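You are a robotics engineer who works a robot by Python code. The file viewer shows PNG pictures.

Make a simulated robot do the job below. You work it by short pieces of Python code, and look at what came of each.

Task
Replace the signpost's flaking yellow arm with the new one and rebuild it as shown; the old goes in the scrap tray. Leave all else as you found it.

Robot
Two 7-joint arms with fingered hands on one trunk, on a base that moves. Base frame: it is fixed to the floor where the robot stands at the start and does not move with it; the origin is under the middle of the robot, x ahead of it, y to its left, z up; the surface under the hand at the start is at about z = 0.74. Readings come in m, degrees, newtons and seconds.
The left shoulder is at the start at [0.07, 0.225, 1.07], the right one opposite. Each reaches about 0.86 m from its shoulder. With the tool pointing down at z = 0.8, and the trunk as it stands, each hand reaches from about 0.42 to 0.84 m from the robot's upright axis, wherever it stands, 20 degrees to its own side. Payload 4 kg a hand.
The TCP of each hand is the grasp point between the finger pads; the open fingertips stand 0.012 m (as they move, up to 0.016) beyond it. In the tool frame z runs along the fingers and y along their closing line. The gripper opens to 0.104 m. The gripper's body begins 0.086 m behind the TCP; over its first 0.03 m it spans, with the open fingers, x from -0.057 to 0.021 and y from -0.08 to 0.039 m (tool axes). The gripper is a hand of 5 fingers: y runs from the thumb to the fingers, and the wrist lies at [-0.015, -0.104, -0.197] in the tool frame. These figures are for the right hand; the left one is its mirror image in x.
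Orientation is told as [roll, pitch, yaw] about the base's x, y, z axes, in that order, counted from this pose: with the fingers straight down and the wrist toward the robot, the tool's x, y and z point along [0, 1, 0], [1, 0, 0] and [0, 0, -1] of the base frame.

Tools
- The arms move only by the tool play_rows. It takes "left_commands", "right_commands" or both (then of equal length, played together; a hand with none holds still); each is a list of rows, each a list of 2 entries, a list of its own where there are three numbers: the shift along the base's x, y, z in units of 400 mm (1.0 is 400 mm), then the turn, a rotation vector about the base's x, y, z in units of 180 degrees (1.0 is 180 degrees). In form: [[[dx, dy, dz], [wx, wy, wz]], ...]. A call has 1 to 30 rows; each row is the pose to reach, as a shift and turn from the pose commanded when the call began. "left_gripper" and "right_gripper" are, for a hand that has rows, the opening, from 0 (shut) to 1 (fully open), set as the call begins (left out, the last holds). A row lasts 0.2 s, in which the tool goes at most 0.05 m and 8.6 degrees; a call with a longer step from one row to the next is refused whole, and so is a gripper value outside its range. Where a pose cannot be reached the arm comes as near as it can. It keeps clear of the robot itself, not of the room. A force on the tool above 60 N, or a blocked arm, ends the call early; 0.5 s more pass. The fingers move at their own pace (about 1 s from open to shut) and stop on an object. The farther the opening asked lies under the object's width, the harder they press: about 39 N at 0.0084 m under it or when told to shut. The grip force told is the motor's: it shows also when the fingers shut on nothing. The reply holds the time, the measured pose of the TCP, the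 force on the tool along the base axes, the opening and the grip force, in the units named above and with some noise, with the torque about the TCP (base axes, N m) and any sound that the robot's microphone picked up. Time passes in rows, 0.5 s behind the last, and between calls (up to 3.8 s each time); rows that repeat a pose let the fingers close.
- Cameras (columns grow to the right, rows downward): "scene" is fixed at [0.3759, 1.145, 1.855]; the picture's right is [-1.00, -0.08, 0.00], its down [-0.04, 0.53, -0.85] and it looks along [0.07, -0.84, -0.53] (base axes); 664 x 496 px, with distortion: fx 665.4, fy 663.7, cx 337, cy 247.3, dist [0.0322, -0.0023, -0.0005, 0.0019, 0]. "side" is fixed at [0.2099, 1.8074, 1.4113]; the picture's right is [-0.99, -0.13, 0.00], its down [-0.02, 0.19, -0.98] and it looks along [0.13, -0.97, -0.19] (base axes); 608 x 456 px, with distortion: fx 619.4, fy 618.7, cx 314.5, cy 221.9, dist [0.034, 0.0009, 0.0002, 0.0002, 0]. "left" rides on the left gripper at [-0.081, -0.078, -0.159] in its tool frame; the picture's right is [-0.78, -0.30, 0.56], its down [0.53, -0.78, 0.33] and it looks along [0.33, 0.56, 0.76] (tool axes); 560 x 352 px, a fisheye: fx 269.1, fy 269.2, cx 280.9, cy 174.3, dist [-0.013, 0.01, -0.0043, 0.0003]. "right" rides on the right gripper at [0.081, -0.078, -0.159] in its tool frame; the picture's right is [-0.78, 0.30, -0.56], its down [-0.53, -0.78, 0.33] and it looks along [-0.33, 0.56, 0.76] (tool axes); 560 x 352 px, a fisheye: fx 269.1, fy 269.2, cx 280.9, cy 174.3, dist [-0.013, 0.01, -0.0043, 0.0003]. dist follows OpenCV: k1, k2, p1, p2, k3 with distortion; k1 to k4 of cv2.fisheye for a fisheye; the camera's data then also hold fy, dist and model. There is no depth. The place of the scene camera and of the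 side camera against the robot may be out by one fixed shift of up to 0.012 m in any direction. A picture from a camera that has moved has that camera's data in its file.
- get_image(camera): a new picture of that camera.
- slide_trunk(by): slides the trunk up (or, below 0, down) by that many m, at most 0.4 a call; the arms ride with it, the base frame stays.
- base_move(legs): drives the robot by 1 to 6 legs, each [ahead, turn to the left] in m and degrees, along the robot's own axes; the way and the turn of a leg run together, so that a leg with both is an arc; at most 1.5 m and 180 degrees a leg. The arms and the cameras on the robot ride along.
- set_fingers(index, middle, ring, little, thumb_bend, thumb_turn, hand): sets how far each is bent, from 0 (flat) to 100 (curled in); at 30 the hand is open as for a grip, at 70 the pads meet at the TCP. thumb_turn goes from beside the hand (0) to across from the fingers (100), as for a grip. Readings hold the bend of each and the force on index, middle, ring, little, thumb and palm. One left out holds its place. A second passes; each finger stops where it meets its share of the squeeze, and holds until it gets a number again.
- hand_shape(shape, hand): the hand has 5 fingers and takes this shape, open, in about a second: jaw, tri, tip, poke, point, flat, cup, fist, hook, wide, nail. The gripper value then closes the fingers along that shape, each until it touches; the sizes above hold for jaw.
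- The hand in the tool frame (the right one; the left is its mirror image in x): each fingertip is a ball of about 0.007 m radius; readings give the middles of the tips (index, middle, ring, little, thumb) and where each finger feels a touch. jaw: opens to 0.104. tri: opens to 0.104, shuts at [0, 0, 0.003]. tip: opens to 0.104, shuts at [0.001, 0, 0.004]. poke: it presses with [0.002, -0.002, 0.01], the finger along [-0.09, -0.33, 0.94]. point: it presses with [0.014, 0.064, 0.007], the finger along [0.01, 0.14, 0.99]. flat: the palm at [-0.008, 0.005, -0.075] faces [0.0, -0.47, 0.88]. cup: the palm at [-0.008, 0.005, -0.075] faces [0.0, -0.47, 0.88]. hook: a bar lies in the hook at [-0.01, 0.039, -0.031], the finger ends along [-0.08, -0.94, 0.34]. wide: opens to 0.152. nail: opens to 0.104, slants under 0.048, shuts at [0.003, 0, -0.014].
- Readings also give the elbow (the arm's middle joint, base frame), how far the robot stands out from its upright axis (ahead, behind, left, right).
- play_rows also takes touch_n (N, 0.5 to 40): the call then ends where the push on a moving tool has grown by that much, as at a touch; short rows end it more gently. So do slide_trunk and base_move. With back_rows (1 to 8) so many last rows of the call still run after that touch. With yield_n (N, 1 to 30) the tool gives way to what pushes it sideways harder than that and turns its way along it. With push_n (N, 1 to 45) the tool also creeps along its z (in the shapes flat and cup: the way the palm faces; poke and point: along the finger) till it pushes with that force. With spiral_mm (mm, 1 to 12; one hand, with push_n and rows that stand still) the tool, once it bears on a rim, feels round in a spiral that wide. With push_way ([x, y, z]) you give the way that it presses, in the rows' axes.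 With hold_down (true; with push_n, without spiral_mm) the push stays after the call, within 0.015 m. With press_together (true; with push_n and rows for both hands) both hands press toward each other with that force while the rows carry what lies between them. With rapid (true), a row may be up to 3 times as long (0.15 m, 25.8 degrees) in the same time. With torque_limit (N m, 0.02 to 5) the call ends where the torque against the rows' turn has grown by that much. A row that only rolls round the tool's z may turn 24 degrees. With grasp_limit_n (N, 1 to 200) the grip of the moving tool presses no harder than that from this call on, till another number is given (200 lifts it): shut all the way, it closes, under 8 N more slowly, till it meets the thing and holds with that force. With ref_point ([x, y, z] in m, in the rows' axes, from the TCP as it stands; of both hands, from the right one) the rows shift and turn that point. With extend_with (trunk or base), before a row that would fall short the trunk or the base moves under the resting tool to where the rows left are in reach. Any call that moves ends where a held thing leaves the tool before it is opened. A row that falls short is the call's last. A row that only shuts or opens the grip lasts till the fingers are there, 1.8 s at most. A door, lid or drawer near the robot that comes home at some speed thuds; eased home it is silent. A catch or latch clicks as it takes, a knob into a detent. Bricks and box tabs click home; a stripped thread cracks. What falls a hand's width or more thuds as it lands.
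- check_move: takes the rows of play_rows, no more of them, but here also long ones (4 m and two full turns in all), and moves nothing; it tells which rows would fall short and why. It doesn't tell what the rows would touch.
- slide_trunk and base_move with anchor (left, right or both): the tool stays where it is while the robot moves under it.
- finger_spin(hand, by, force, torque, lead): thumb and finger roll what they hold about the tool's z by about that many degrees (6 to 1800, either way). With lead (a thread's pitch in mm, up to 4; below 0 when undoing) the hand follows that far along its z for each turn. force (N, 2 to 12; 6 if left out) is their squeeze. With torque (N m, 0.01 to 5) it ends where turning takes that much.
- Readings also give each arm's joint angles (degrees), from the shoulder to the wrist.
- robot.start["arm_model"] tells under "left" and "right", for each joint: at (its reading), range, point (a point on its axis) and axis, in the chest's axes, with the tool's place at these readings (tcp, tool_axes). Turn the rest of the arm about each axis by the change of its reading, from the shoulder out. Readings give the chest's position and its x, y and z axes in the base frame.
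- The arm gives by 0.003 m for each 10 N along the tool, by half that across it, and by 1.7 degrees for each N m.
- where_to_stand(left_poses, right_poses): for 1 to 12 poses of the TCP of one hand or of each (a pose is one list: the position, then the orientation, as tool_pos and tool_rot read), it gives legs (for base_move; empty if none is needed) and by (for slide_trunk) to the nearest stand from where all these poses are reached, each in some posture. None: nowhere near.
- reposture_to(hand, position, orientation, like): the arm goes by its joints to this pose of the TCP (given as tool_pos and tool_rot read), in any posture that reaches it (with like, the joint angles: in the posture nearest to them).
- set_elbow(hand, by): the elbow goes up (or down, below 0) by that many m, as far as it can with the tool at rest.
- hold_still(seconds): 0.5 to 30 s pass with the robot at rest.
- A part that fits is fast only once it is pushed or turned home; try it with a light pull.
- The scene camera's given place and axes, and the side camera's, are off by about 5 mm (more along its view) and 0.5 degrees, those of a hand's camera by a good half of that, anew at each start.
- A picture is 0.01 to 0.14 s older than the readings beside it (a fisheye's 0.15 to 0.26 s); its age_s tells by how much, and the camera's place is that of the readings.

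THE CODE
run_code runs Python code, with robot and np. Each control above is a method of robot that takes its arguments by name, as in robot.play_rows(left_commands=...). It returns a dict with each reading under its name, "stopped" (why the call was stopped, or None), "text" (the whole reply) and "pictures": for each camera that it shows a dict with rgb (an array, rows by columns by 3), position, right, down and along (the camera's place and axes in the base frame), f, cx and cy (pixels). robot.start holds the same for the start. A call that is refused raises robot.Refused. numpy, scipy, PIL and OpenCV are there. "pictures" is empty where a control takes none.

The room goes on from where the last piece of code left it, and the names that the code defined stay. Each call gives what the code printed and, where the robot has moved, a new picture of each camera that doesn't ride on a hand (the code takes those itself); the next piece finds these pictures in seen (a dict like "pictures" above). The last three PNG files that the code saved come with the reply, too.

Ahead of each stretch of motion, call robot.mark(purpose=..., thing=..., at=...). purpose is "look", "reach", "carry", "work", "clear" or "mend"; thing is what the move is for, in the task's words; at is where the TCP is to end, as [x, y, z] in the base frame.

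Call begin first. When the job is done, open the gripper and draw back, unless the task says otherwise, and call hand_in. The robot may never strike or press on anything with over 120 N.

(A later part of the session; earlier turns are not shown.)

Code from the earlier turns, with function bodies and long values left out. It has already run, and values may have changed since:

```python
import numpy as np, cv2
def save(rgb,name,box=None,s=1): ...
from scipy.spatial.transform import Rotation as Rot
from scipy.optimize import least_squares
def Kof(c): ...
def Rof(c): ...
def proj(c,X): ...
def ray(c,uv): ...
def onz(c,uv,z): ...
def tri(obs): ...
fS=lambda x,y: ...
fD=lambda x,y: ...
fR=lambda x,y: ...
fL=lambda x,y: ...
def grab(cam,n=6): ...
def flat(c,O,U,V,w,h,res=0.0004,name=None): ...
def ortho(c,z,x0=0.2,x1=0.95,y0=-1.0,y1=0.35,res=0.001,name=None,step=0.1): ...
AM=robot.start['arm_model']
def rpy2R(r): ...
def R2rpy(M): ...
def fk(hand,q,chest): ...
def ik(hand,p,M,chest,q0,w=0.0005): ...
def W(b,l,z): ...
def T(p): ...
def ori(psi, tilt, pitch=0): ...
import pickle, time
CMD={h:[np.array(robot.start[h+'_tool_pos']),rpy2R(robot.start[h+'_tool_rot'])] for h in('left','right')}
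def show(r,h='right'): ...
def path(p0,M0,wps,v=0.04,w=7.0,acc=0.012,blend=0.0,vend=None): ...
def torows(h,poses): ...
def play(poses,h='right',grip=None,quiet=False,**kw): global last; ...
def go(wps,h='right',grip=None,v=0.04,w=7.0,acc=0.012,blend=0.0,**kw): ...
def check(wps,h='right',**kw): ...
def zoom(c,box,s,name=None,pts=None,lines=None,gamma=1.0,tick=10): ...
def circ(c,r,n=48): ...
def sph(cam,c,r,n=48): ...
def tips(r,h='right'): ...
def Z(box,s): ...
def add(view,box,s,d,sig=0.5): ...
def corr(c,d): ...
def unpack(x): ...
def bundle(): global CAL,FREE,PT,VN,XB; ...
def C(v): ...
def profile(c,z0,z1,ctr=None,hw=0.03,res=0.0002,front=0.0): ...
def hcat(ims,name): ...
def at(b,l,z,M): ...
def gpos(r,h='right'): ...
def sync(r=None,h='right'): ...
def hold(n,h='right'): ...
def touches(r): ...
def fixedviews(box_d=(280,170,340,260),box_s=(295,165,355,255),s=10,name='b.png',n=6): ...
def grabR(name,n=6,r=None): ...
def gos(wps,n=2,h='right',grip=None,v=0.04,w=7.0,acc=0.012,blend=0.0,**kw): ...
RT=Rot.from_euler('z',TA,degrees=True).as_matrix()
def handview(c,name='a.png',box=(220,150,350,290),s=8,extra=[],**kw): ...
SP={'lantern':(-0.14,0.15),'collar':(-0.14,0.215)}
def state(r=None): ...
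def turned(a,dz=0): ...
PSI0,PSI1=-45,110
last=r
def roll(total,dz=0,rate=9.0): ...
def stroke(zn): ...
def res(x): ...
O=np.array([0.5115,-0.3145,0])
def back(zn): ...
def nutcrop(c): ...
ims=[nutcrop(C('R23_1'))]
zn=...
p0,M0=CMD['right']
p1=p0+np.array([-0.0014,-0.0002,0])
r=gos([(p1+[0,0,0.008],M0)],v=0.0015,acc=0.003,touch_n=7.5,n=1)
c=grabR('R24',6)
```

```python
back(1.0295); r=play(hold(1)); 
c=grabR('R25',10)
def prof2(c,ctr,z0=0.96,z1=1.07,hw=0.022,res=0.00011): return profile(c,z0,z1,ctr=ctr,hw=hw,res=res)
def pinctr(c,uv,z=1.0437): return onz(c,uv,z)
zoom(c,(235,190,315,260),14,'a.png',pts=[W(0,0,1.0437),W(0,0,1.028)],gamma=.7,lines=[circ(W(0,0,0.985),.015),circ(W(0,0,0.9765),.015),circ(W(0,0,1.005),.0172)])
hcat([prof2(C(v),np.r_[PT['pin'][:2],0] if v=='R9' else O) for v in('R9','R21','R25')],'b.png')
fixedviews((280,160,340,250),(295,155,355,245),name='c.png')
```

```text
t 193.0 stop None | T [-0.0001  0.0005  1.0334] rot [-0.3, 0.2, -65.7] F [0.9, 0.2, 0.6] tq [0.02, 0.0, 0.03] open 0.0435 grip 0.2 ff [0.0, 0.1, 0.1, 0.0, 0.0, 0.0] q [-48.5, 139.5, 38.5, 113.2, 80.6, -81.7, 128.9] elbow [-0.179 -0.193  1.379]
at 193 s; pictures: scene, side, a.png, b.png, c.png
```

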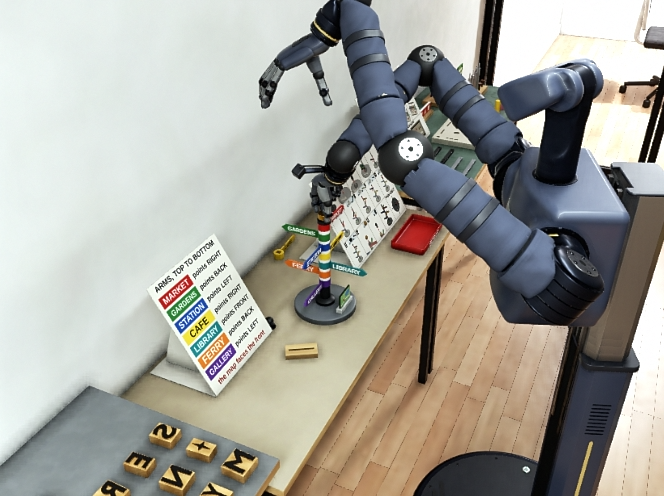

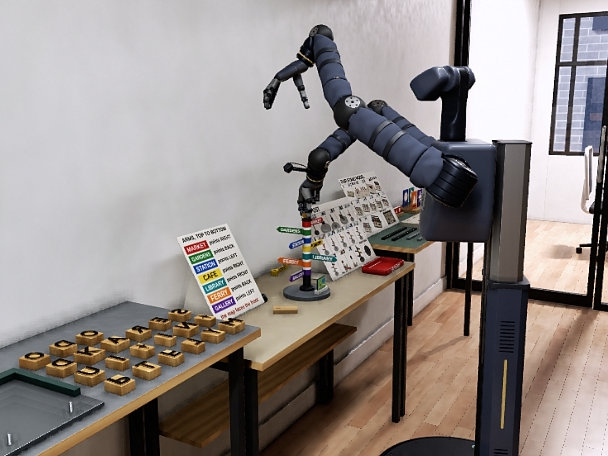

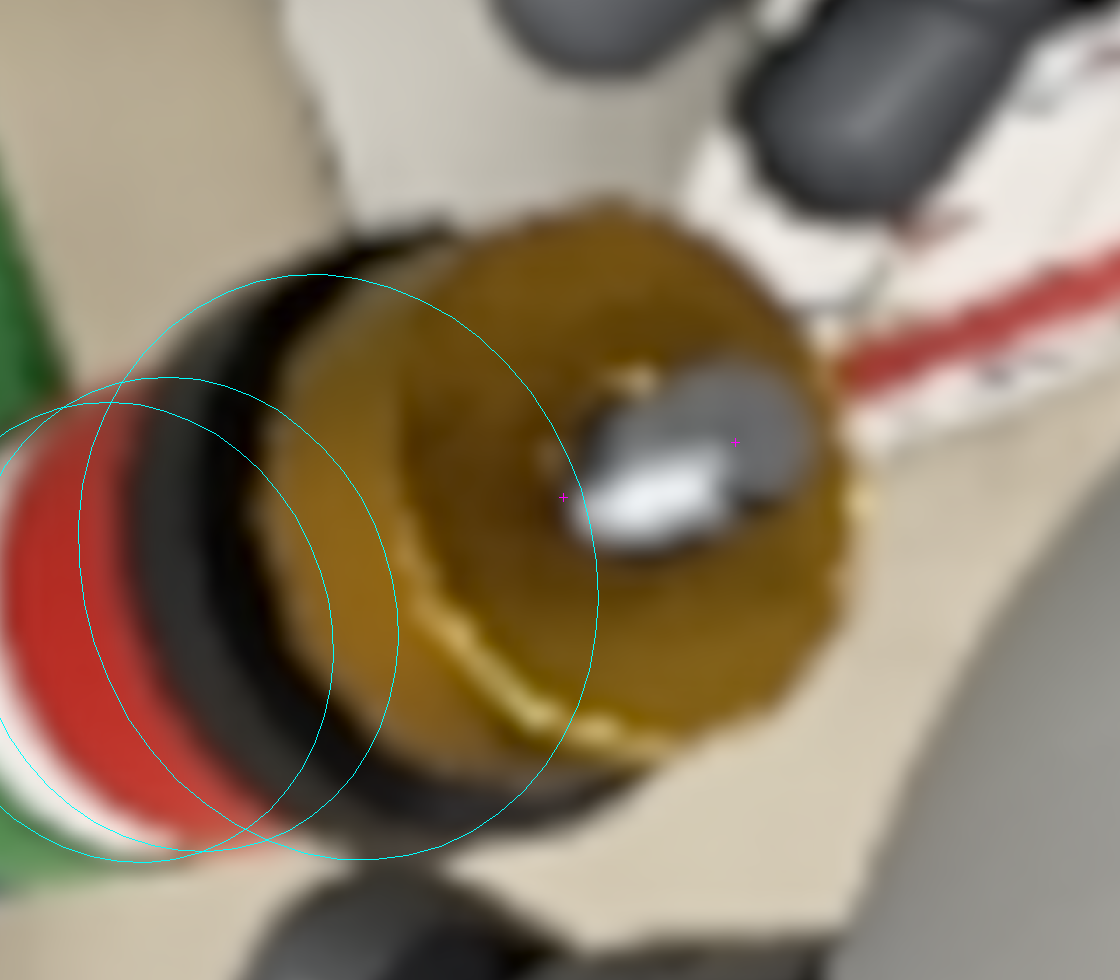

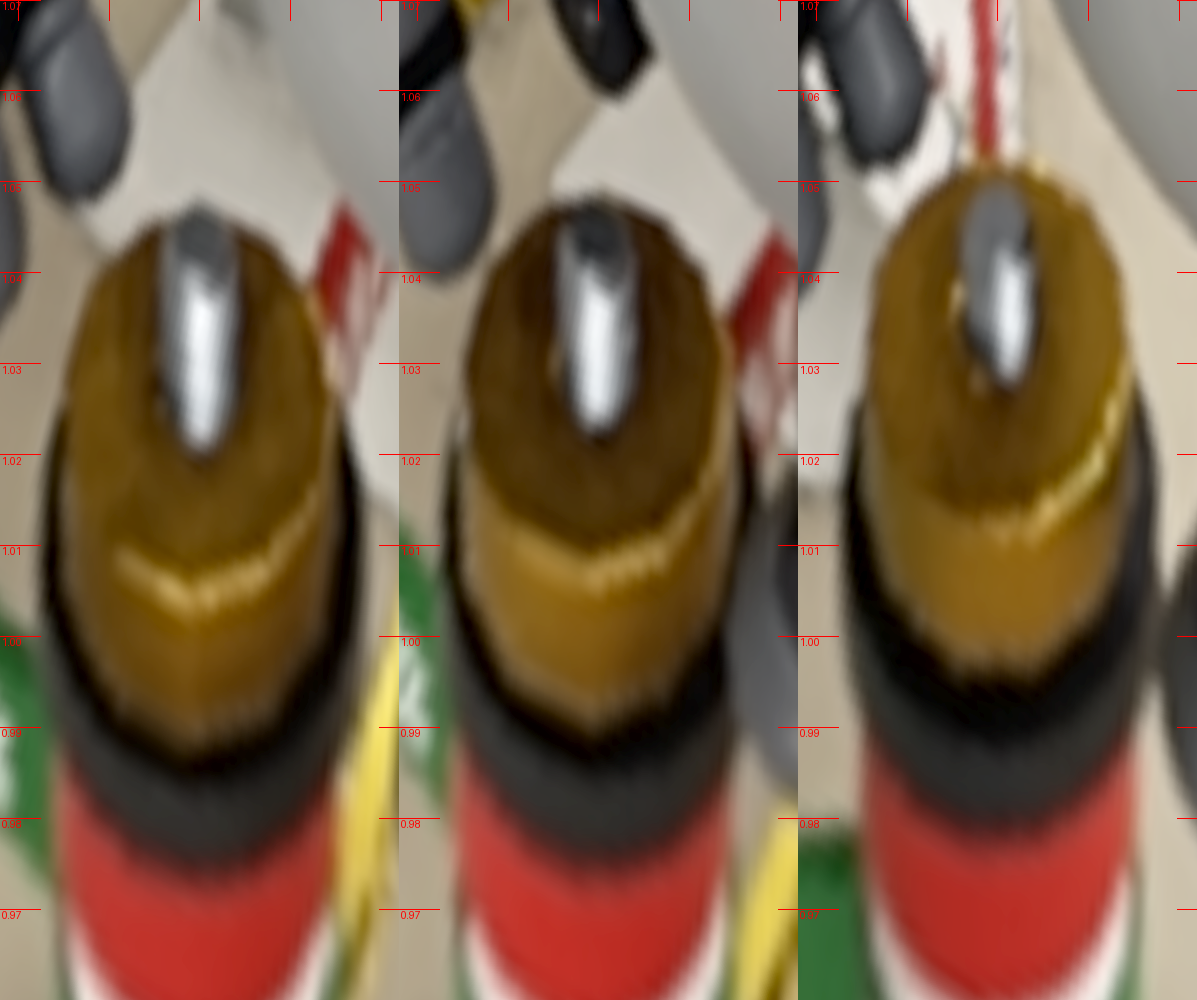

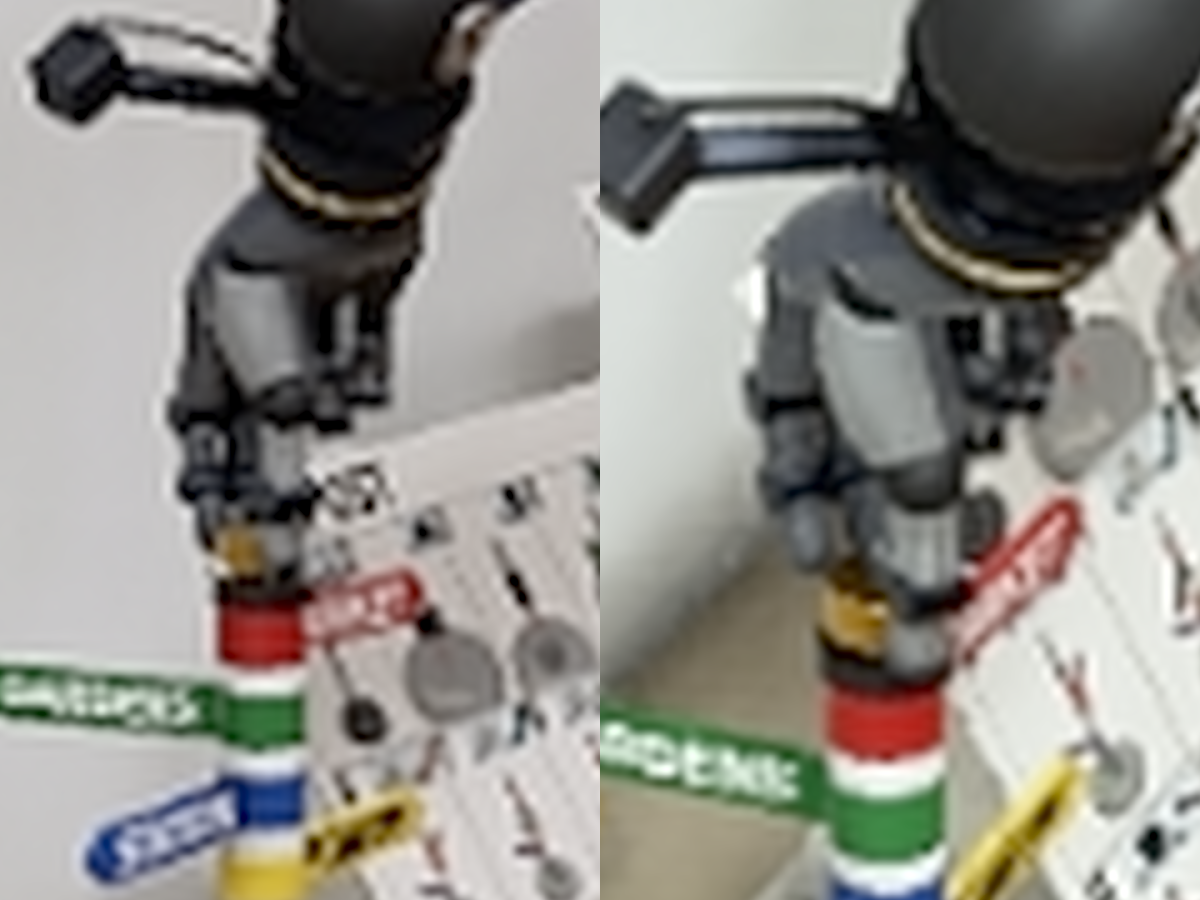

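```python
def stroke(zn):
    r=play([at(0,0,zn,ori(PSI0,0))]*4,grip=0.0,grasp_limit_n=12,quiet=True)
    r=play(roll(PSI1-PSI0,0.0),yield_n=1.5); 
    if r['stopped']: return r,False
    p0,M0=CMD['right']
    r=gos([(p0+[0,0,0.006],M0)],v=0.002,acc=0.003,touch_n=4,n=0); print(gpos(r))
    return r,not r['stopped']
zn=1.029
r,free=stroke(zn); print('free',free)
c=grabR('R26',6); hcat([nutcrop(C('R24')),nutcrop(c)],'a.png')
```

```text
t 198.6 stop None | T [-0.0022 -0.002   1.0324] rot [0.1, -0.3, 88.6] F [-2.4, -0.4, 1.2] tq [-0.02, 0.07, -0.04] open 0.0205 grip 12.0 ff [5.5, 6.1, 0.0, 0.0, 11.6, 0.0] q [-61.6, 119.2, 51.7, 86.8, 142.1, -67.7, -80.3] elbow [-0.194 -0.28   1.288]
t 199.9 stop stopped in row 4 (right hand): the force on the tool changed by as much as was asked; the commanded pose now lies on the row's line, as far along as the tool got | T [-0.0023 -0.0022  1.0327] rot [0.3, -0.2, 88.8] F [-1.8, -1.8, -1.1] tq [-0.01, 0.04, 0.0] open 0.0206 grip 11.8 ff [4.5, 5.4, 0.0, 0.0, 11.2, 0.1] q [-60.1, 119.9, 49.4, 86.7, 143.3, -67.3, -81.0] elbow [-0.197 -0.277  1.293]
[-0.0023 -0.0022  1.0297]
free False
at 200 s; pictures: scene, side, a.png
```

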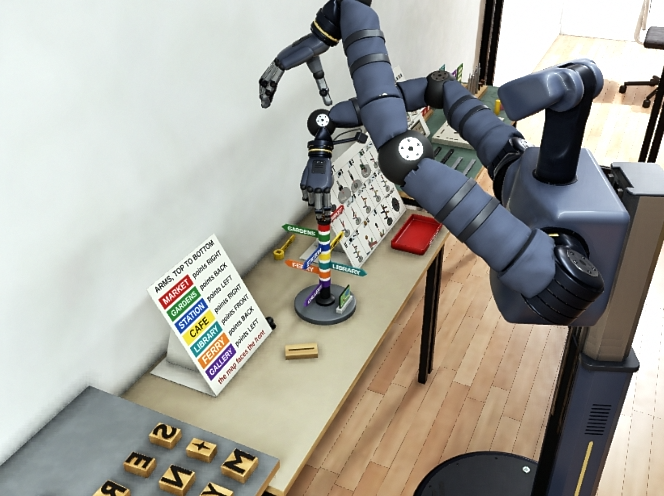

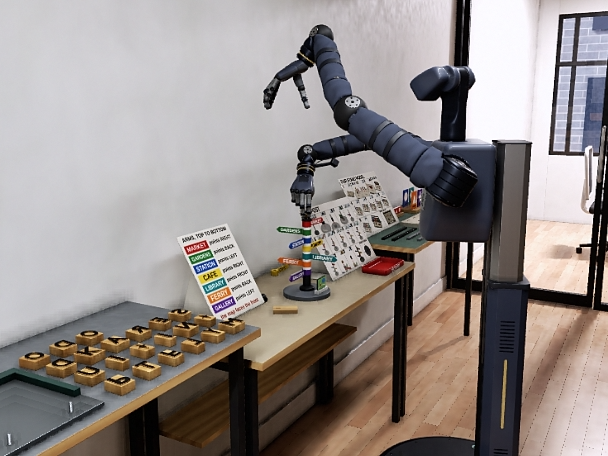

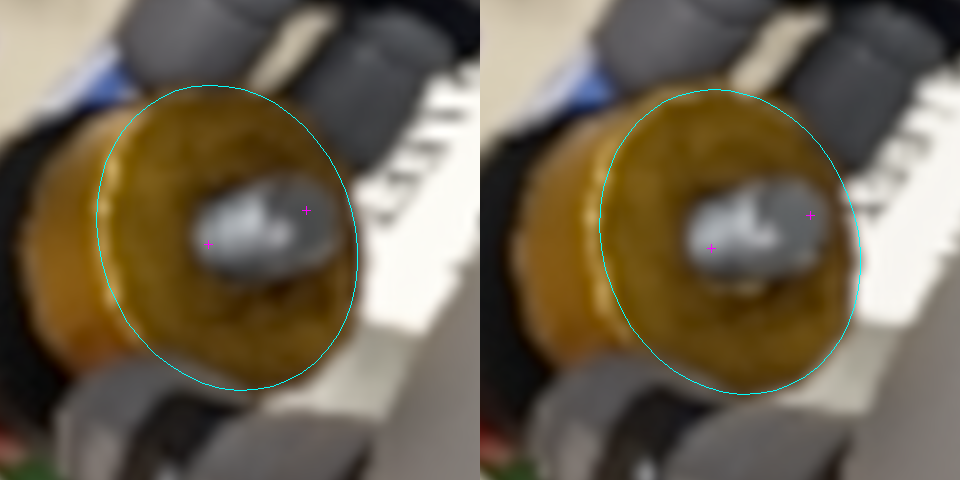

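```python
O=W(-0.0015,-0.001,0)
ims=[]
zn=1.0298
for k in range(3):
    back(zn); r,free=stroke(zn); print('free',free); zn+=0.00065
    c=grabR('R27_%d'%k,6); ims.append(nutcrop(c))
    if free or 'changed' not in str(r['stopped']): break
hcat(ims,'a.png')
```

```text
t 210.0 stop None | T [ 0.0038 -0.0003  1.0318] rot [-0.2, -0.3, 88.9] F [2.9, 1.0, -0.1] tq [0.02, 0.0, -0.02] open 0.0235 grip 11.7 ff [6.9, 5.4, 0.0, 0.1, 11.3, 0.0] q [-61.7, 119.4, 51.2, 86.2, 142.5, -67.5, -81.3] elbow [-0.193 -0.277  1.29 ]
t 211.3 stop None | T [0.0024 0.0001 1.0384] rot [0.0, -0.1, 89.2] F [2.4, 1.7, -1.6] tq [0.02, -0.01, 0.06] open 0.0222 grip 12.1 ff [6.8, 5.7, 0.0, 0.0, 10.2, 0.0] q [-58.3, 120.9, 47.2, 86.0, 144.9, -67.6, -82.4] elbow [-0.193 -0.274  1.3  ]
[0.0024 0.0001 1.0354]
free True
at 211 s; pictures: scene, side, a.png
```

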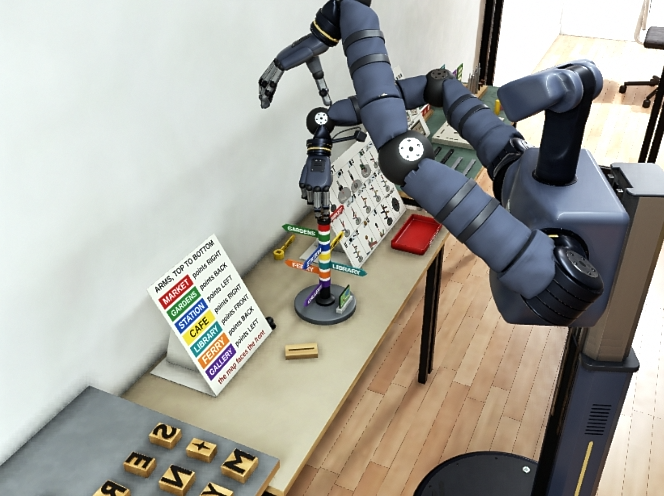

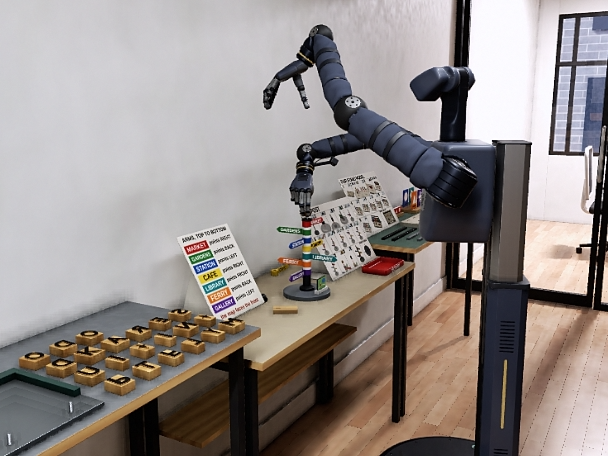

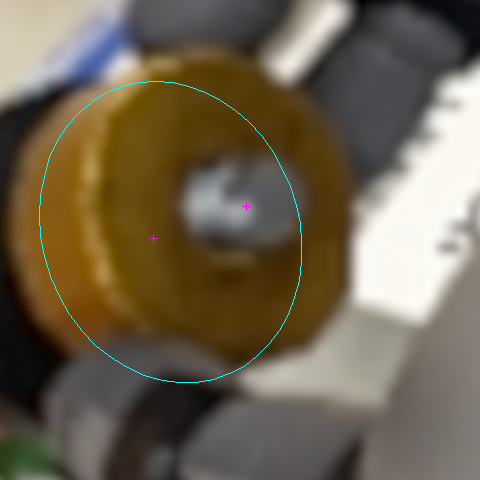

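```python
robot.mark(purpose='carry',thing='brass nut',at=at(-0.14,0.15,0.75,ori(20,0))[0].tolist())
p0,M0=CMD['right']
r=gos([(p0+RT@[0.0005,0.0005,0.028],M0)],v=0.005,acc=0.004,n=2); print(gpos(r)); touches(r)
c=grabR('R28',6); handview(c,'a.png',pts=[W(0,0,1.0437),W(0,0,1.014)]);
```

```text
t 213.4 stop None | T [ 0.0027 -0.0002  1.0655] rot [-0.2, 0.0, 89.1] F [0.5, -1.3, -0.7] tq [0.0, -0.03, 0.01] open 0.0221 grip 12.1 ff [6.8, 5.1, 0.1, 0.0, 10.8, 0.0] q [-55.3, 121.1, 47.8, 85.4, 145.1, -70.6, -80.2] elbow [-0.2   -0.273  1.309]
[ 0.0027 -0.0002  1.0625]
right_touch [[0.008, 0.015, 0.0036], [-0.0059, 0.0133, 0.0027], None, None, [0.0022, -0.0139, 0.0024]]
at 213 s; pictures: scene, side, a.png
```

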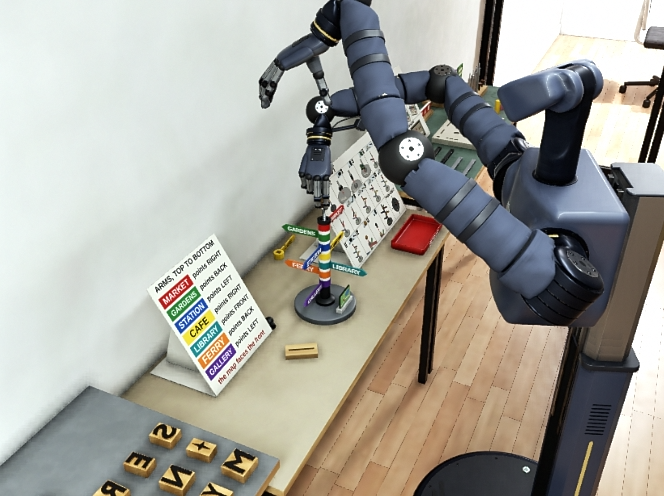

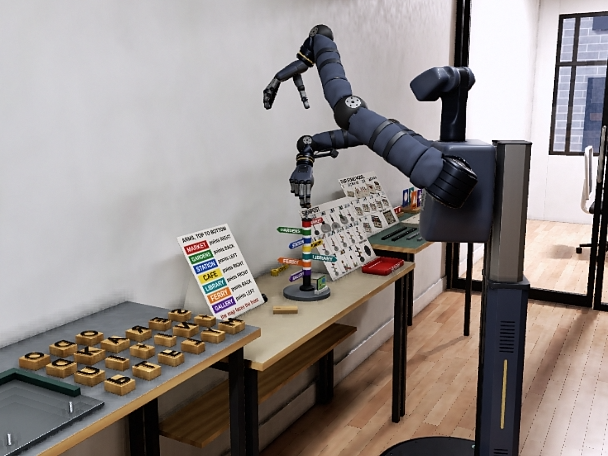

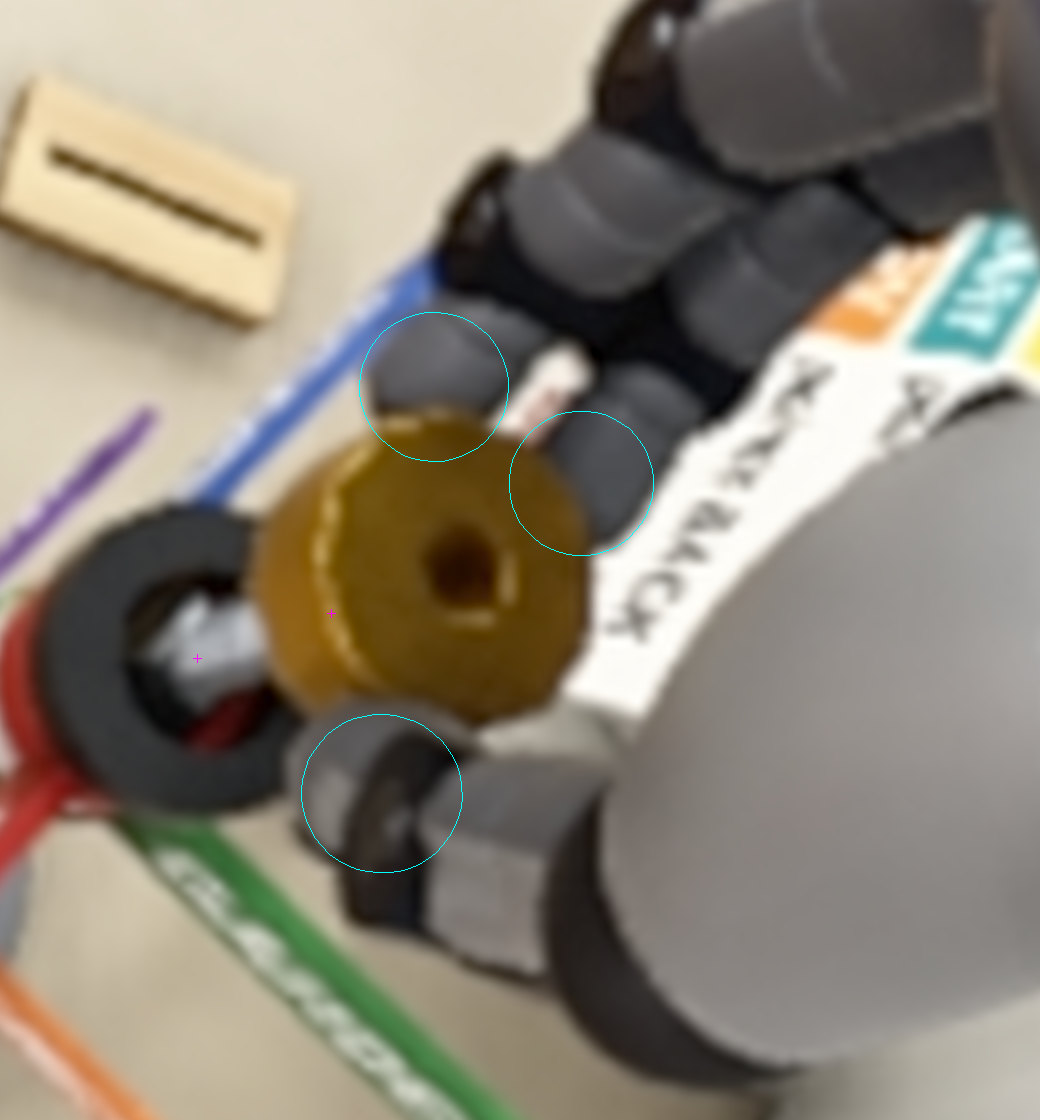

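```python
ZT=0.7405
def setdown(b,l,zg,M,via,v=0.035,w=7,blend=0.03,touch=2.0,gap=0.008,over=0.006):
    wps=via+[at(b,l,zg+gap,M)]
    r=go(wps,v=v,w=w,blend=blend,acc=0.01)
    if r['stopped']: return r
    r=go([at(b,l,zg-over,M)],v=0.002,acc=0.003,touch_n=touch); touches(r); print('G',gpos(r))
    return r
ML=ori(20,0); b,l=SP['lantern']
via=[at(-0.03,0.04,1.075,ori(80,0)),at(b,l,1.02,ori(35,0)),at(b,l,0.9,ML)]
check(via+[at(b,l,0.75,ML)],blend=0.03)
r=setdown(b,l,ZT+0.009,ML,via)
c=grabR('R29',6); handview(c,'a.png'); save(c['rgb'],'b.png',s=2)
```

```text
right hand would fall short: row 15, 16, 17, 18, 19, 20, 21, 22 (row 15: joint 1, 2 at its end (1 is at the shoulder); short by 0.004 m and 1.0 degrees; another posture of the arm reaches the last pose; with extend_with the robot looks for a place from which the rows are in reach)
right fingertips at the last pose, as now bent (base frame): [[0.45, -0.116, 0.75], [0.448, -0.134, 0.751], [0.427, -0.15, 0.82], [0.425, -0.162, 0.825], [0.412, -0.123, 0.751]]
t 217.0 stop None | T [-0.1407  0.1466  0.9308] rot [0.2, 0.4, 2.7] F [0.1, -0.5, -0.7] tq [-0.01, 0.02, -0.01] open 0.0221 grip 12.2 ff [6.7, 4.9, 0.1, 0.2, 10.6, 0.0] q [-66.4, 146.7, 43.5, 134.9, 39.1, -63.2, 116.6] elbow [-0.134 -0.137  1.318]
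t 217.7 stop None | T [-0.1407  0.1457  0.9288] rot [0.2, 0.4, 2.8] F [-0.6, -0.1, -0.1] tq [0.01, -0.03, -0.04] open 0.0221 grip 12.2 ff [6.6, 4.9, 0.0, 0.0, 10.6, 0.0] q [-66.6, 146.5, 43.3, 134.8, 38.8, -63.0, 116.5] elbow [-0.134 -0.138  1.319]
right_touch [[0.0079, 0.0146, 0.004], [-0.0056, 0.0128, 0.0029], None, None, [0.0016, -0.0143, 0.0035]]
G [-0.1407  0.1457  0.9258]
at 218 s; pictures: scene, side, a.png, b.png
```

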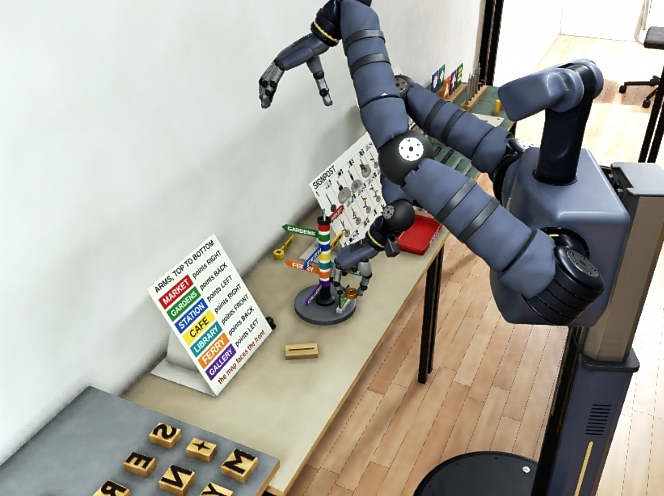

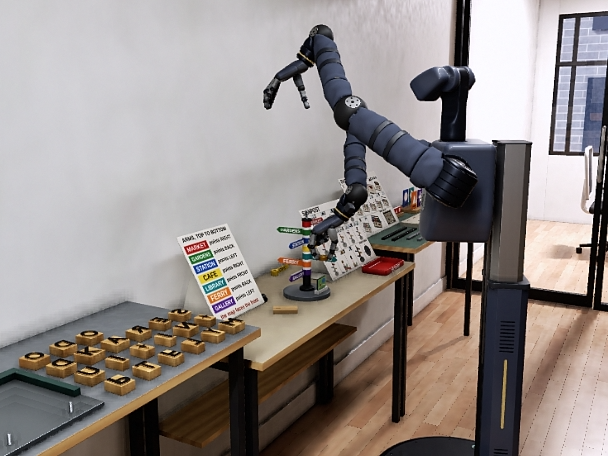

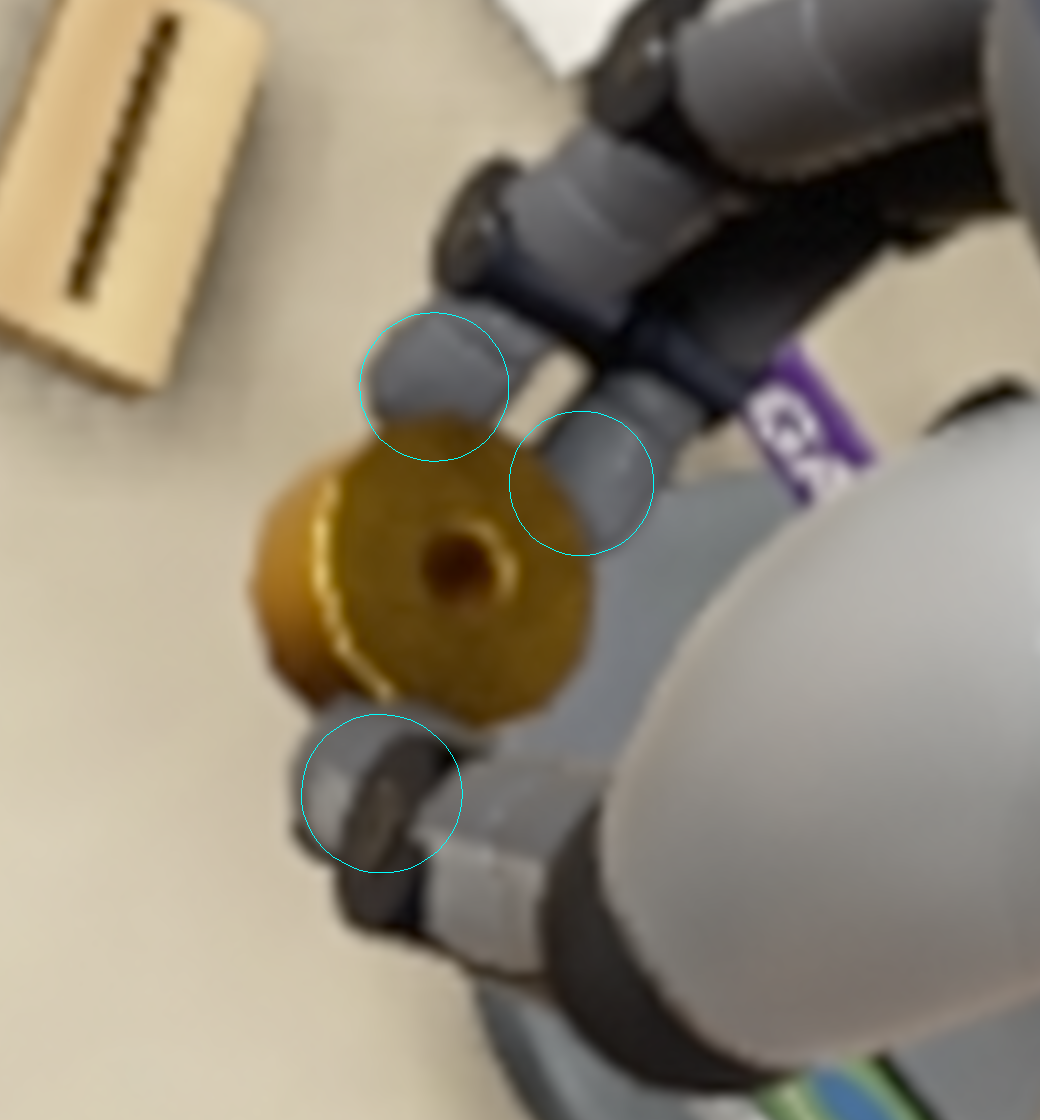

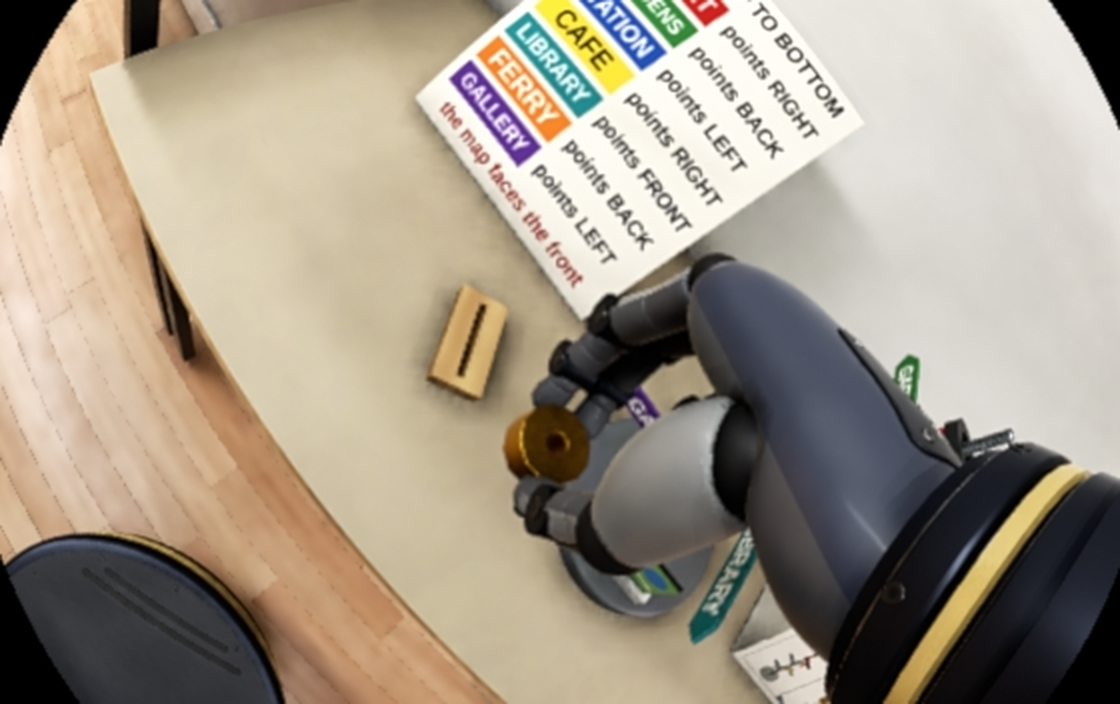

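```python
print(last['text'][:600]); print(last['chest position'],last['trunk travel left (down, up)'])
def swivel(pp):
    S,E,Wr=pp[1],pp[3],pp[5]; n=(Wr-S)/np.linalg.norm(Wr-S); d=np.array([0,0,-1.]); u=d-n*(n@d); u/=np.linalg.norm(u); v=np.cross(n,u); e=E-S
    return np.degrees(np.arctan2(e@v,e@u))
def iks(hand,p,M,chest,sw,q0):
    def f(q):
        a,B,pp=fk(hand,q,chest)
        return np.r_[(a-p)*10,Rot.from_matrix(B@M.T).as_rotvec()*2,np.radians((swivel(pp)-sw+180)%360-180)]
    s=least_squares(f,q0,xtol=1e-4,ftol=1e-4,max_nfev=30); return s.x,np.linalg.norm(s.fun)
LO,HI=np.array(AM['right']['range']).T
def scan(p,M,chest,sws=range(0,181,15),q0=None,pr=True):
    q=ik('right',p,M,chest,np.array([0,40,10,110,40,-60,40.]))[0] if q0 is None else q0
    s0=swivel(fk('right',q,chest)[2]); out={}
    for seq in ([s for s in sws if s>=s0],[s for s in sws if s<s0][::-1]):
        qq=q.copy()
        for sw in seq:
            qq,e=iks('right',p,M,chest,sw,qq); out[sw]=(qq.copy(),e,min((qq-LO).min(),(HI-qq).min()))
    return dict(sorted(out.items()))
ch=np.array([0,0,1.22]); qn=np.array(last['right_joint angles']); print('swivel now',swivel(fk('right',qn,ch)[2]))
t0=time.time()
for nm,(p,M) in [('now',(np.array(last['right_tool_pos']),rpy2R(last['right_tool_rot']))),('table',at(-.14,.15,.75,ML))]:
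    print(nm)
    for sw,(q,e,m) in scan(p,M,ch).items(): print(sw,q.round(),round(e,3),round(m))
print(time.time()-t0)
```

```text
t: 217.7
left_tool_pos: [0.5387, -0.1038, 1.405]
left_tool_rot: [0.0, -0.1, 0.0]
left_force: [1.2, -0.2, 0.4]
left_wrist_torque: [0.04, -0.01, 0.0]
left_opening: 0.1037
left_finger_force: 0.1
left_shape: jaw
left_bend: [30.0, 30.0, 30.0, 30.0, 30.0, 97.0]
left_finger forces: [0.0, 0.0, 0.0, 0.0, 0.0, 0.0]
left_fingertips: [[-0.0045, 0.0579, 0.0032], [0.011, 0.0595, 0.0042], [0.0285, 0.0604, -0.0008], [0.0424, 0.0568, -0.0195], [0.0011, -0.0591, 0.0013]]
left_joint angles: [120.1, -18.6, -42.0, 39.6, 43.9, -113.5, 45.1]
left_elbow: [0.3291, 0.1079, 1.3838]
right_tool_pos: [0.4306, -0.1285, 0.92
[-0.0007, -0.0005, 1.2176] [-0.712, 0.228]
swivel now -123.72689722753304
now
0 [   7.   -2.  -16.  134.   -8. -106.    9.] 0.0 9
15 [   4.  -15.  -10.  134.  -17. -103.   -6.] 0.0 8
30 [  2. -28.  -4. 134. -24. -98. -19.] 0.0 -5
45 [  2. -42.   3. 134. -30. -91. -32.] 0.0 -19
60 [  5. -55.  11. 134. -34. -84. -44.] 0.0 -32
75 [ 14. -68.  26. 134. -37. -76. -55.] 0.0 -45
90 [ 47. -78.  64. 134. -38. -67. -67.] 0.0 -55
105 [107. -76. 131. 134. -37. -58. -80.] 0.0 -53
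120 [130. -65. 159. 134. -34. -50. -94.] 0.0 -42
135 [ 137.  -52.  171.  134.  -27.  -43. -111.] 0.0 -29
150 [ 138.  -38.  179.  134.  -16.  -37. -132.] 0.0 -32
165 [ 138.  -25.  185.  134.   -2.  -35. -155.] 0.0 -38
180 [ 136.  -12.  192.  134.   13.  -37. -180.] 0.0 -45
table
0 [ -9.   3. -18. 114. -12. -70.  20.] 0.0 26
15 [-12.  -9. -10. 114. -15. -67.   7.] 0.0 14
30 [-13. -21.  -1. 114. -17. -63.  -7.] 0.0 2
45 [-12. -33.   8. 114. -18. -59. -21.] 0.0 -10
60 [ -8. -45.  19. 114. -17. -55. -36.] 0.0 -22
75 [  0. -56.  34. 114. -16. -52. -51.] 0.0 -33
90 [ 18. -65.  59. 114. -13. -48. -67.] 0.0 -42
105 [ 47. -67.  94. 114.  -9. -46. -85.] 0.0 -44
120 [  75.  -63.  128.  114.   -4.  -44. -103.] 0.0 -40
135 [  90.  -54.  150.  114.    2.  -44. -121.] 0.0 -31
150 [  97.  -42.  164.  114.    7.  -45. -140.] 0.0 -19
165 [ 100.  -30.  174.  114.   12.  -47. -157.] 0.0 -27
180 [ 100.  -18.  183.  114.   15.  -50. -174.] 0.0 -36
1.7260231971740723
at 218 s; pictures: none, as the robot has not moved
```

```python
SW=range(-150,1,15)
def feas(p,M,ch): return ''.join('#' if (m>12 and e<.01) else '+' if (m>2 and e<.01) else '.' for sw,(q,e,m) in scan(p,M,ch,SW).items())
poses={'now':(np.array(last['right_tool_pos']),rpy2R(last['right_tool_rot'])),'postTop0':at(0,0,1.07,ori(0,0)),'postTop-45':at(0,0,1.03,ori(-45,0)),'postTop90':at(.04,0,1.07,ori(90,0)),'midL':at(-.14,.15,1.0,ori(20,0)),'tabL':at(-.14,.15,.75,ori(20,0)),'tabL2':at(-.1,.35,.75,ori(30,0)),'tabR':at(-.1,-.22,.75,ori(0,0)),'midR':at(-.1,-.22,1.0,ori(0,0)),'tray':at(-.11,-.45,.76,ori(0,0)),'corner':at(.236,-.16,.752,ori(-20,-10,-12)),'finial':at(.09,.14,.752,ori(45,0))}
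print(' '*24,'-150 ... 0')
for dz in(1.12,1.22,1.35):
    print('chest z',dz)
    for k,(p,M) in poses.items(): print('%12s'%k,feas(p,M,np.array([0,0,dz])),'   back 0.08:',feas(p,M,np.array([-0.08,0,dz])))
```

```text
-150 ... 0
chest z 1.12
         now .++++++....    back 0.08: .+#####+...
    postTop0 ...###+....    back 0.08: ..+###+....
  postTop-45 ..#+.......    back 0.08: .+##+......
   postTop90 ...####+...    back 0.08: ..+####++..
        midL .+++++.....    back 0.08: .+####+....
        tabL ..+########    back 0.08: .+#########
       tabL2 .+########+    back 0.08: .+########+
        tabR ....+######    back 0.08: ...+#######
        midR ......#+...    back 0.08: .....+#+...
        tray .....######    back 0.08: ....+######
      corner .+#########    back 0.08: ...........
      finial .+#########    back 0.08: .+#########
chest z 1.22
         now ..+++++++++    back 0.08: .+#########
    postTop0 ...###+....    back 0.08: ..+####++..
  postTop-45 ..##+......    back 0.08: ..##+......
   postTop90 ...#####+..    back 0.08: ..+#####++.
        midL .++++++....    back 0.08: .+#####++..
        tabL ..+########    back 0.08: ..#########
       tabL2 .+#########    back 0.08: .+########+
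        tabR +++########    back 0.08: ..#########
        midR .....++++..    back 0.08: .....###++.
        tray ...+#######    back 0.08: ..#########
      corner +##########    back 0.08: ...........
      finial .+#########    back 0.08: .+#########
chest z 1.35
         now ..+########    back 0.08: ..#########
    postTop0 ...######++    back 0.08: ..+########
  postTop-45 ..###+....+    back 0.08: .+####++++#
   postTop90 ..+######+.    back 0.08: ..+#######+
        midL ..+########    back 0.08: .+#########
        tabL ..+########    back 0.08: ..#########
       tabL2 ..+#######+    back 0.08: ...........
        tabR ###########    back 0.08: ###########
        midR ....+######    back 0.08: ....#######
        tray ..+########    back 0.08: ..+########
      corner ...........    back 0.08: ...........
      finial ..#########    back 0.08: ...........
at 218 s; pictures: none, as the robot has not moved
```

```python
print(robot.check_move(right_commands=[[[0,0,0],[0,0,0]]])); print(tips(last))
robot.mark(purpose='mend',thing='brass nut: lower the elbow to reach the table',at=last['right_tool_pos'])
r=robot.set_elbow(hand='right',by=-0.28); last=r; show(r); touches(r); sync()
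print('swivel',swivel(fk('right',np.array(r['right_joint angles']),ch)[2]))
print(robot.check_move(right_commands=[[[0,0,0],[0,0,0]]])['text']); print(tips(last))
check([at(b,l,0.75,ML)])
```

```text
{'stopped': None, 'text': 'every row is in reach\nright fingertips at the last pose, as now bent (base frame): [[0.449, -0.117, 0.925], [0.448, -0.135, 0.926], [0.428, -0.153, 0.995], [0.427, -0.165, 1.0], [0.412, -0.127, 0.926]]', 'every row is in reach': '', 'right fingertips at the last pose, as now bent (base frame)': [[0.449, -0.117, 0.925], [0.448, -0.135, 0.926], [0.428, -0.153, 0.995], [0.427, -0.165, 1.0], [0.412, -0.127, 0.926]], 'pictures': {}}
[[ 0.4488 -0.1187  0.9248]
 [ 0.4491 -0.1366  0.9253]
 [ 0.4285 -0.1534  0.9944]
 [ 0.4258 -0.166   0.9996]
 [ 0.4109 -0.1291  0.9263]]
t 218.2 stop None | T [-0.1405  0.1457  0.9288] rot [0.2, 0.4, 2.8] F [-0.1, 0.0, -0.5] tq [-0.01, -0.01, -0.01] open 0.0221 grip 12.2 ff [6.7, 4.9, 0.0, 0.1, 10.6, 0.0] q [-66.6, 146.5, 43.3, 134.8, 38.8, -63.0, 116.5] elbow [-0.134 -0.138  1.319]
right_touch [[0.008, 0.0145, 0.0043], [-0.0053, 0.0136, 0.0028], None, None, [0.0018, -0.0133, 0.0032]]
swivel -123.72689722753304
every row is in reach
right fingertips at the last pose, as now bent (base frame): [[0.449, -0.117, 0.925], [0.448, -0.135, 0.926], [0.428, -0.153, 0.995], [0.427, -0.165, 1.0], [0.412, -0.127, 0.926]]
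[[ 0.449  -0.1187  0.9248]
 [ 0.4493 -0.1366  0.9253]
 [ 0.4287 -0.1534  0.9944]
 [ 0.426  -0.166   0.9996]
 [ 0.4111 -0.1291  0.9263]]
right hand would fall short: row 1, 2, 3, 4, 5, 6, 7, 8 (row 1: joint 1, 2 at its end (1 is at the shoulder); short by 0.011 m and 0.0 degrees; another posture of the arm reaches the last pose; with extend_with the robot looks for a place from which the rows are in reach)
right fingertips at the last pose, as now bent (base frame): [[0.452, -0.115, 0.749], [0.449, -0.133, 0.75], [0.428, -0.148, 0.819], [0.426, -0.16, 0.824], [0.414, -0.122, 0.75]]
at 218 s; pictures: scene, side
```

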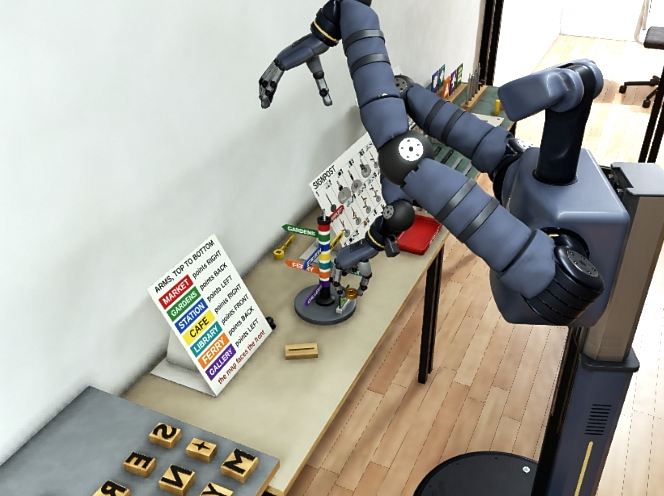

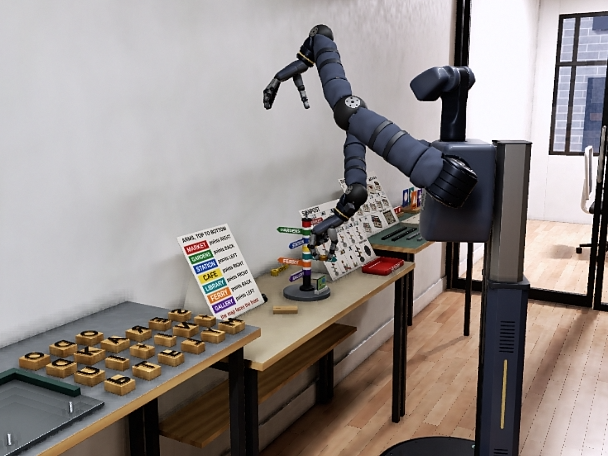

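```python
print(r['text'][:150], '...', r['text'][-300:])
pn,Mn=CMD['right']
for sw,(q,e,m) in scan(pn,Mn,ch,range(-135,-29,10),q0=qn).items(): print(sw,q.round(),round(m))
def jpath(q0,q1,ch,n=9):
    for s in np.linspace(0,1,n):
        p,M,pp=fk('right',q0+(q1-q0)*s,ch); print(round(s,2),T(p).round(3),'tilt',round(np.degrees(np.arccos(-M[2,2]))),'yaw',round(R2rpy(M)[2]),'elbow',T(pp[3]).round(2),'wrist',T(pp[5]).round(2))
for z,sw in((0.9,-90),(0.85,-60),(0.80,-60)):
    pt_,Mt=at(b,l,z,ML); q1=scan(pt_,Mt,ch,[sw])[sw][0]; print(z,sw,q1.round()); jpath(qn,q1,ch)
```

```text
t: 218.2
left_tool_pos: [0.5387, -0.1037, 1.4051]
left_tool_rot: [0.0, -0.1, 0.0]
left_force: [-0.5, 0.1, 0.7]
left_wrist_torque: [0.01, -0.03, 0.01]
 ... f reach, approached as far as the arm can: row 1
trunk travel left (down, up): [-0.712, 0.228]
robot x, y, heading: [0.0044, -0.0007, -0.1]
stands out: [0.615, 0.27, 0.308, 0.473]
chest position: [-0.0006, -0.0004, 1.2176]
chest axes: [[1.0, 0.0, -0.0001], [0.0, 1.0, 0.0002], [0.0001, -0.0002, 1.0]]
-135 [-60. 154.  34. 134.  37. -56. 127.] -7
-125 [-66. 147.  42. 134.  38. -62. 118.] 0
-115 [-74. 141.  51. 134.  38. -68. 110.] -8
-105 [-84. 136.  62. 134.  38. -74. 102.] -18
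-95 [-96. 133.  75. 134.  36. -79.  94.] -30
-85 [-109.  132.   89.  134.   34.  -85.   86.] -43
-75 [-122.  133.  104.  134.   31.  -90.   78.] -56
-65 [-134.  136.  117.  134.   27.  -94.   70.] -68
-55 [-145.  141.  128.  134.   23.  -99.   61.] -79
-45 [-153.  147.  137.  134.   18. -102.   52.] -87
-35 [-159.  154.  145.  134.   13. -104.   43.] -93
0.9 -90 [  75.   45. -100.  132.   30.  -84.   95.]
0.0 [-0.141  0.145  0.932] tilt 0 yaw 3 elbow [-0.13 -0.14  1.32] wrist [-0.23  0.09  1.13]
0.12 [-0.047  0.015  0.975] tilt 11 yaw -14 elbow [-0.18 -0.22  1.36] wrist [-0.18  0.01  1.16]
0.25 [-0.021 -0.099  0.998] tilt 14 yaw -30 elbow [-0.24 -0.3   1.36] wrist [-0.16 -0.06  1.17]
0.38 [-0.036 -0.162  0.98 ] tilt 11 yaw -42 elbow [-0.29 -0.35  1.31] wrist [-0.16 -0.11  1.16]
0.5 [-0.06  -0.156  0.936] tilt 3 yaw -47 elbow [-0.31 -0.38  1.24] wrist [-0.17 -0.12  1.13]
0.62 [-0.081 -0.091  0.896] tilt 7 yaw -43 elbow [-0.3  -0.37  1.17] wrist [-0.18 -0.09  1.1 ]
0.75 [-0.1    0.005  0.881] tilt 12 yaw -32 elbow [-0.25 -0.33  1.13] wrist [-0.19 -0.03  1.09]
0.88 [-0.123  0.093  0.888] tilt 10 yaw -17 elbow [-0.19 -0.26  1.12] wrist [-0.2   0.04  1.09]
code50:7: RuntimeWarning: invalid value encountered in arccos
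  p,M,pp=fk('right',q0+(q1-q0)*s,ch); print(round(s,2),T(p).round(3),'tilt',round(np.degrees(np.arccos(-M[2,2]))),'yaw',round(R2rpy(M)[2]),'elbow',T(pp[3]).round(2),'wrist',T(pp[5]).round(2))
Traceback (most recent call last):
  File "code50", line 9, in <module>
    pt_,Mt=at(b,l,z,ML); q1=scan(pt_,Mt,ch,[sw])[sw][0]; print(z,sw,q1.round()); jpath(qn,q1,ch)
                                                                                 ~~~~~^^^^^^^^^^
  File "code50", line 7, in jpath
    p,M,pp=fk('right',q0+(q1-q0)*s,ch); print(round(s,2),T(p).round(3),'tilt',round(np.degrees(np.arccos(-M[2,2]))),'yaw',round(R2rpy(M)[2]),'elbow',T(pp[3]).round(2),'wrist',T(pp[5]).round(2))
                                                                              ~~~~~^^^^^^^^^^^^^^^^^^^^^^^^^^^^^^^^
ValueError: cannot convert float NaN to integer
at 218 s; pictures: none, as the robot has not moved
```

```python
robot.mark(purpose='carry',thing='brass nut',at=(np.array(last['right_tool_pos'])-[0,0,0.176]).tolist())
r=robot.slide_trunk(by=-0.166); last=r; show(r); print(gpos(r))
r=robot.slide_trunk(by=-0.018,touch_n=2.5); last=r; show(r); print(gpos(r)); touches(r); sync()
c=grabR('R30',6); handview(c,'a.png');
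```

```text
t 220.8 stop None | T [-0.1416  0.1445  0.7632] rot [0.2, 0.4, 2.8] F [-0.1, 0.4, -0.7] tq [0.0, -0.01, -0.01] open 0.0221 grip 12.3 ff [6.8, 4.9, 0.0, 0.0, 10.7, 0.1] q [-66.6, 146.7, 43.1, 134.8, 38.6, -62.9, 116.8] elbow [-0.135 -0.137  1.152]
[-0.1417  0.1445  0.7602]
t 222.3 stop the force on the tool changed by as much as was asked; the commanded pose is now the measured one | T [-0.1399  0.1458  0.7519] rot [0.2, 0.4, 2.8] F [1.2, -0.6, 0.2] tq [-0.04, -0.02, -0.04] open 0.0223 grip 12.4 ff [7.5, 4.7, 0.0, 0.0, 10.6, 0.1] q [-66.2, 146.6, 43.3, 134.8, 39.1, -62.8, 116.5] elbow [-0.133 -0.138  1.141]
[-0.1399  0.1458  0.7489]
right_touch [[0.0081, 0.0154, 0.004], [-0.0057, 0.0132, 0.0026], None, None, [0.0018, -0.0147, 0.0032]]
at 222 s; pictures: scene, side, a.png
```

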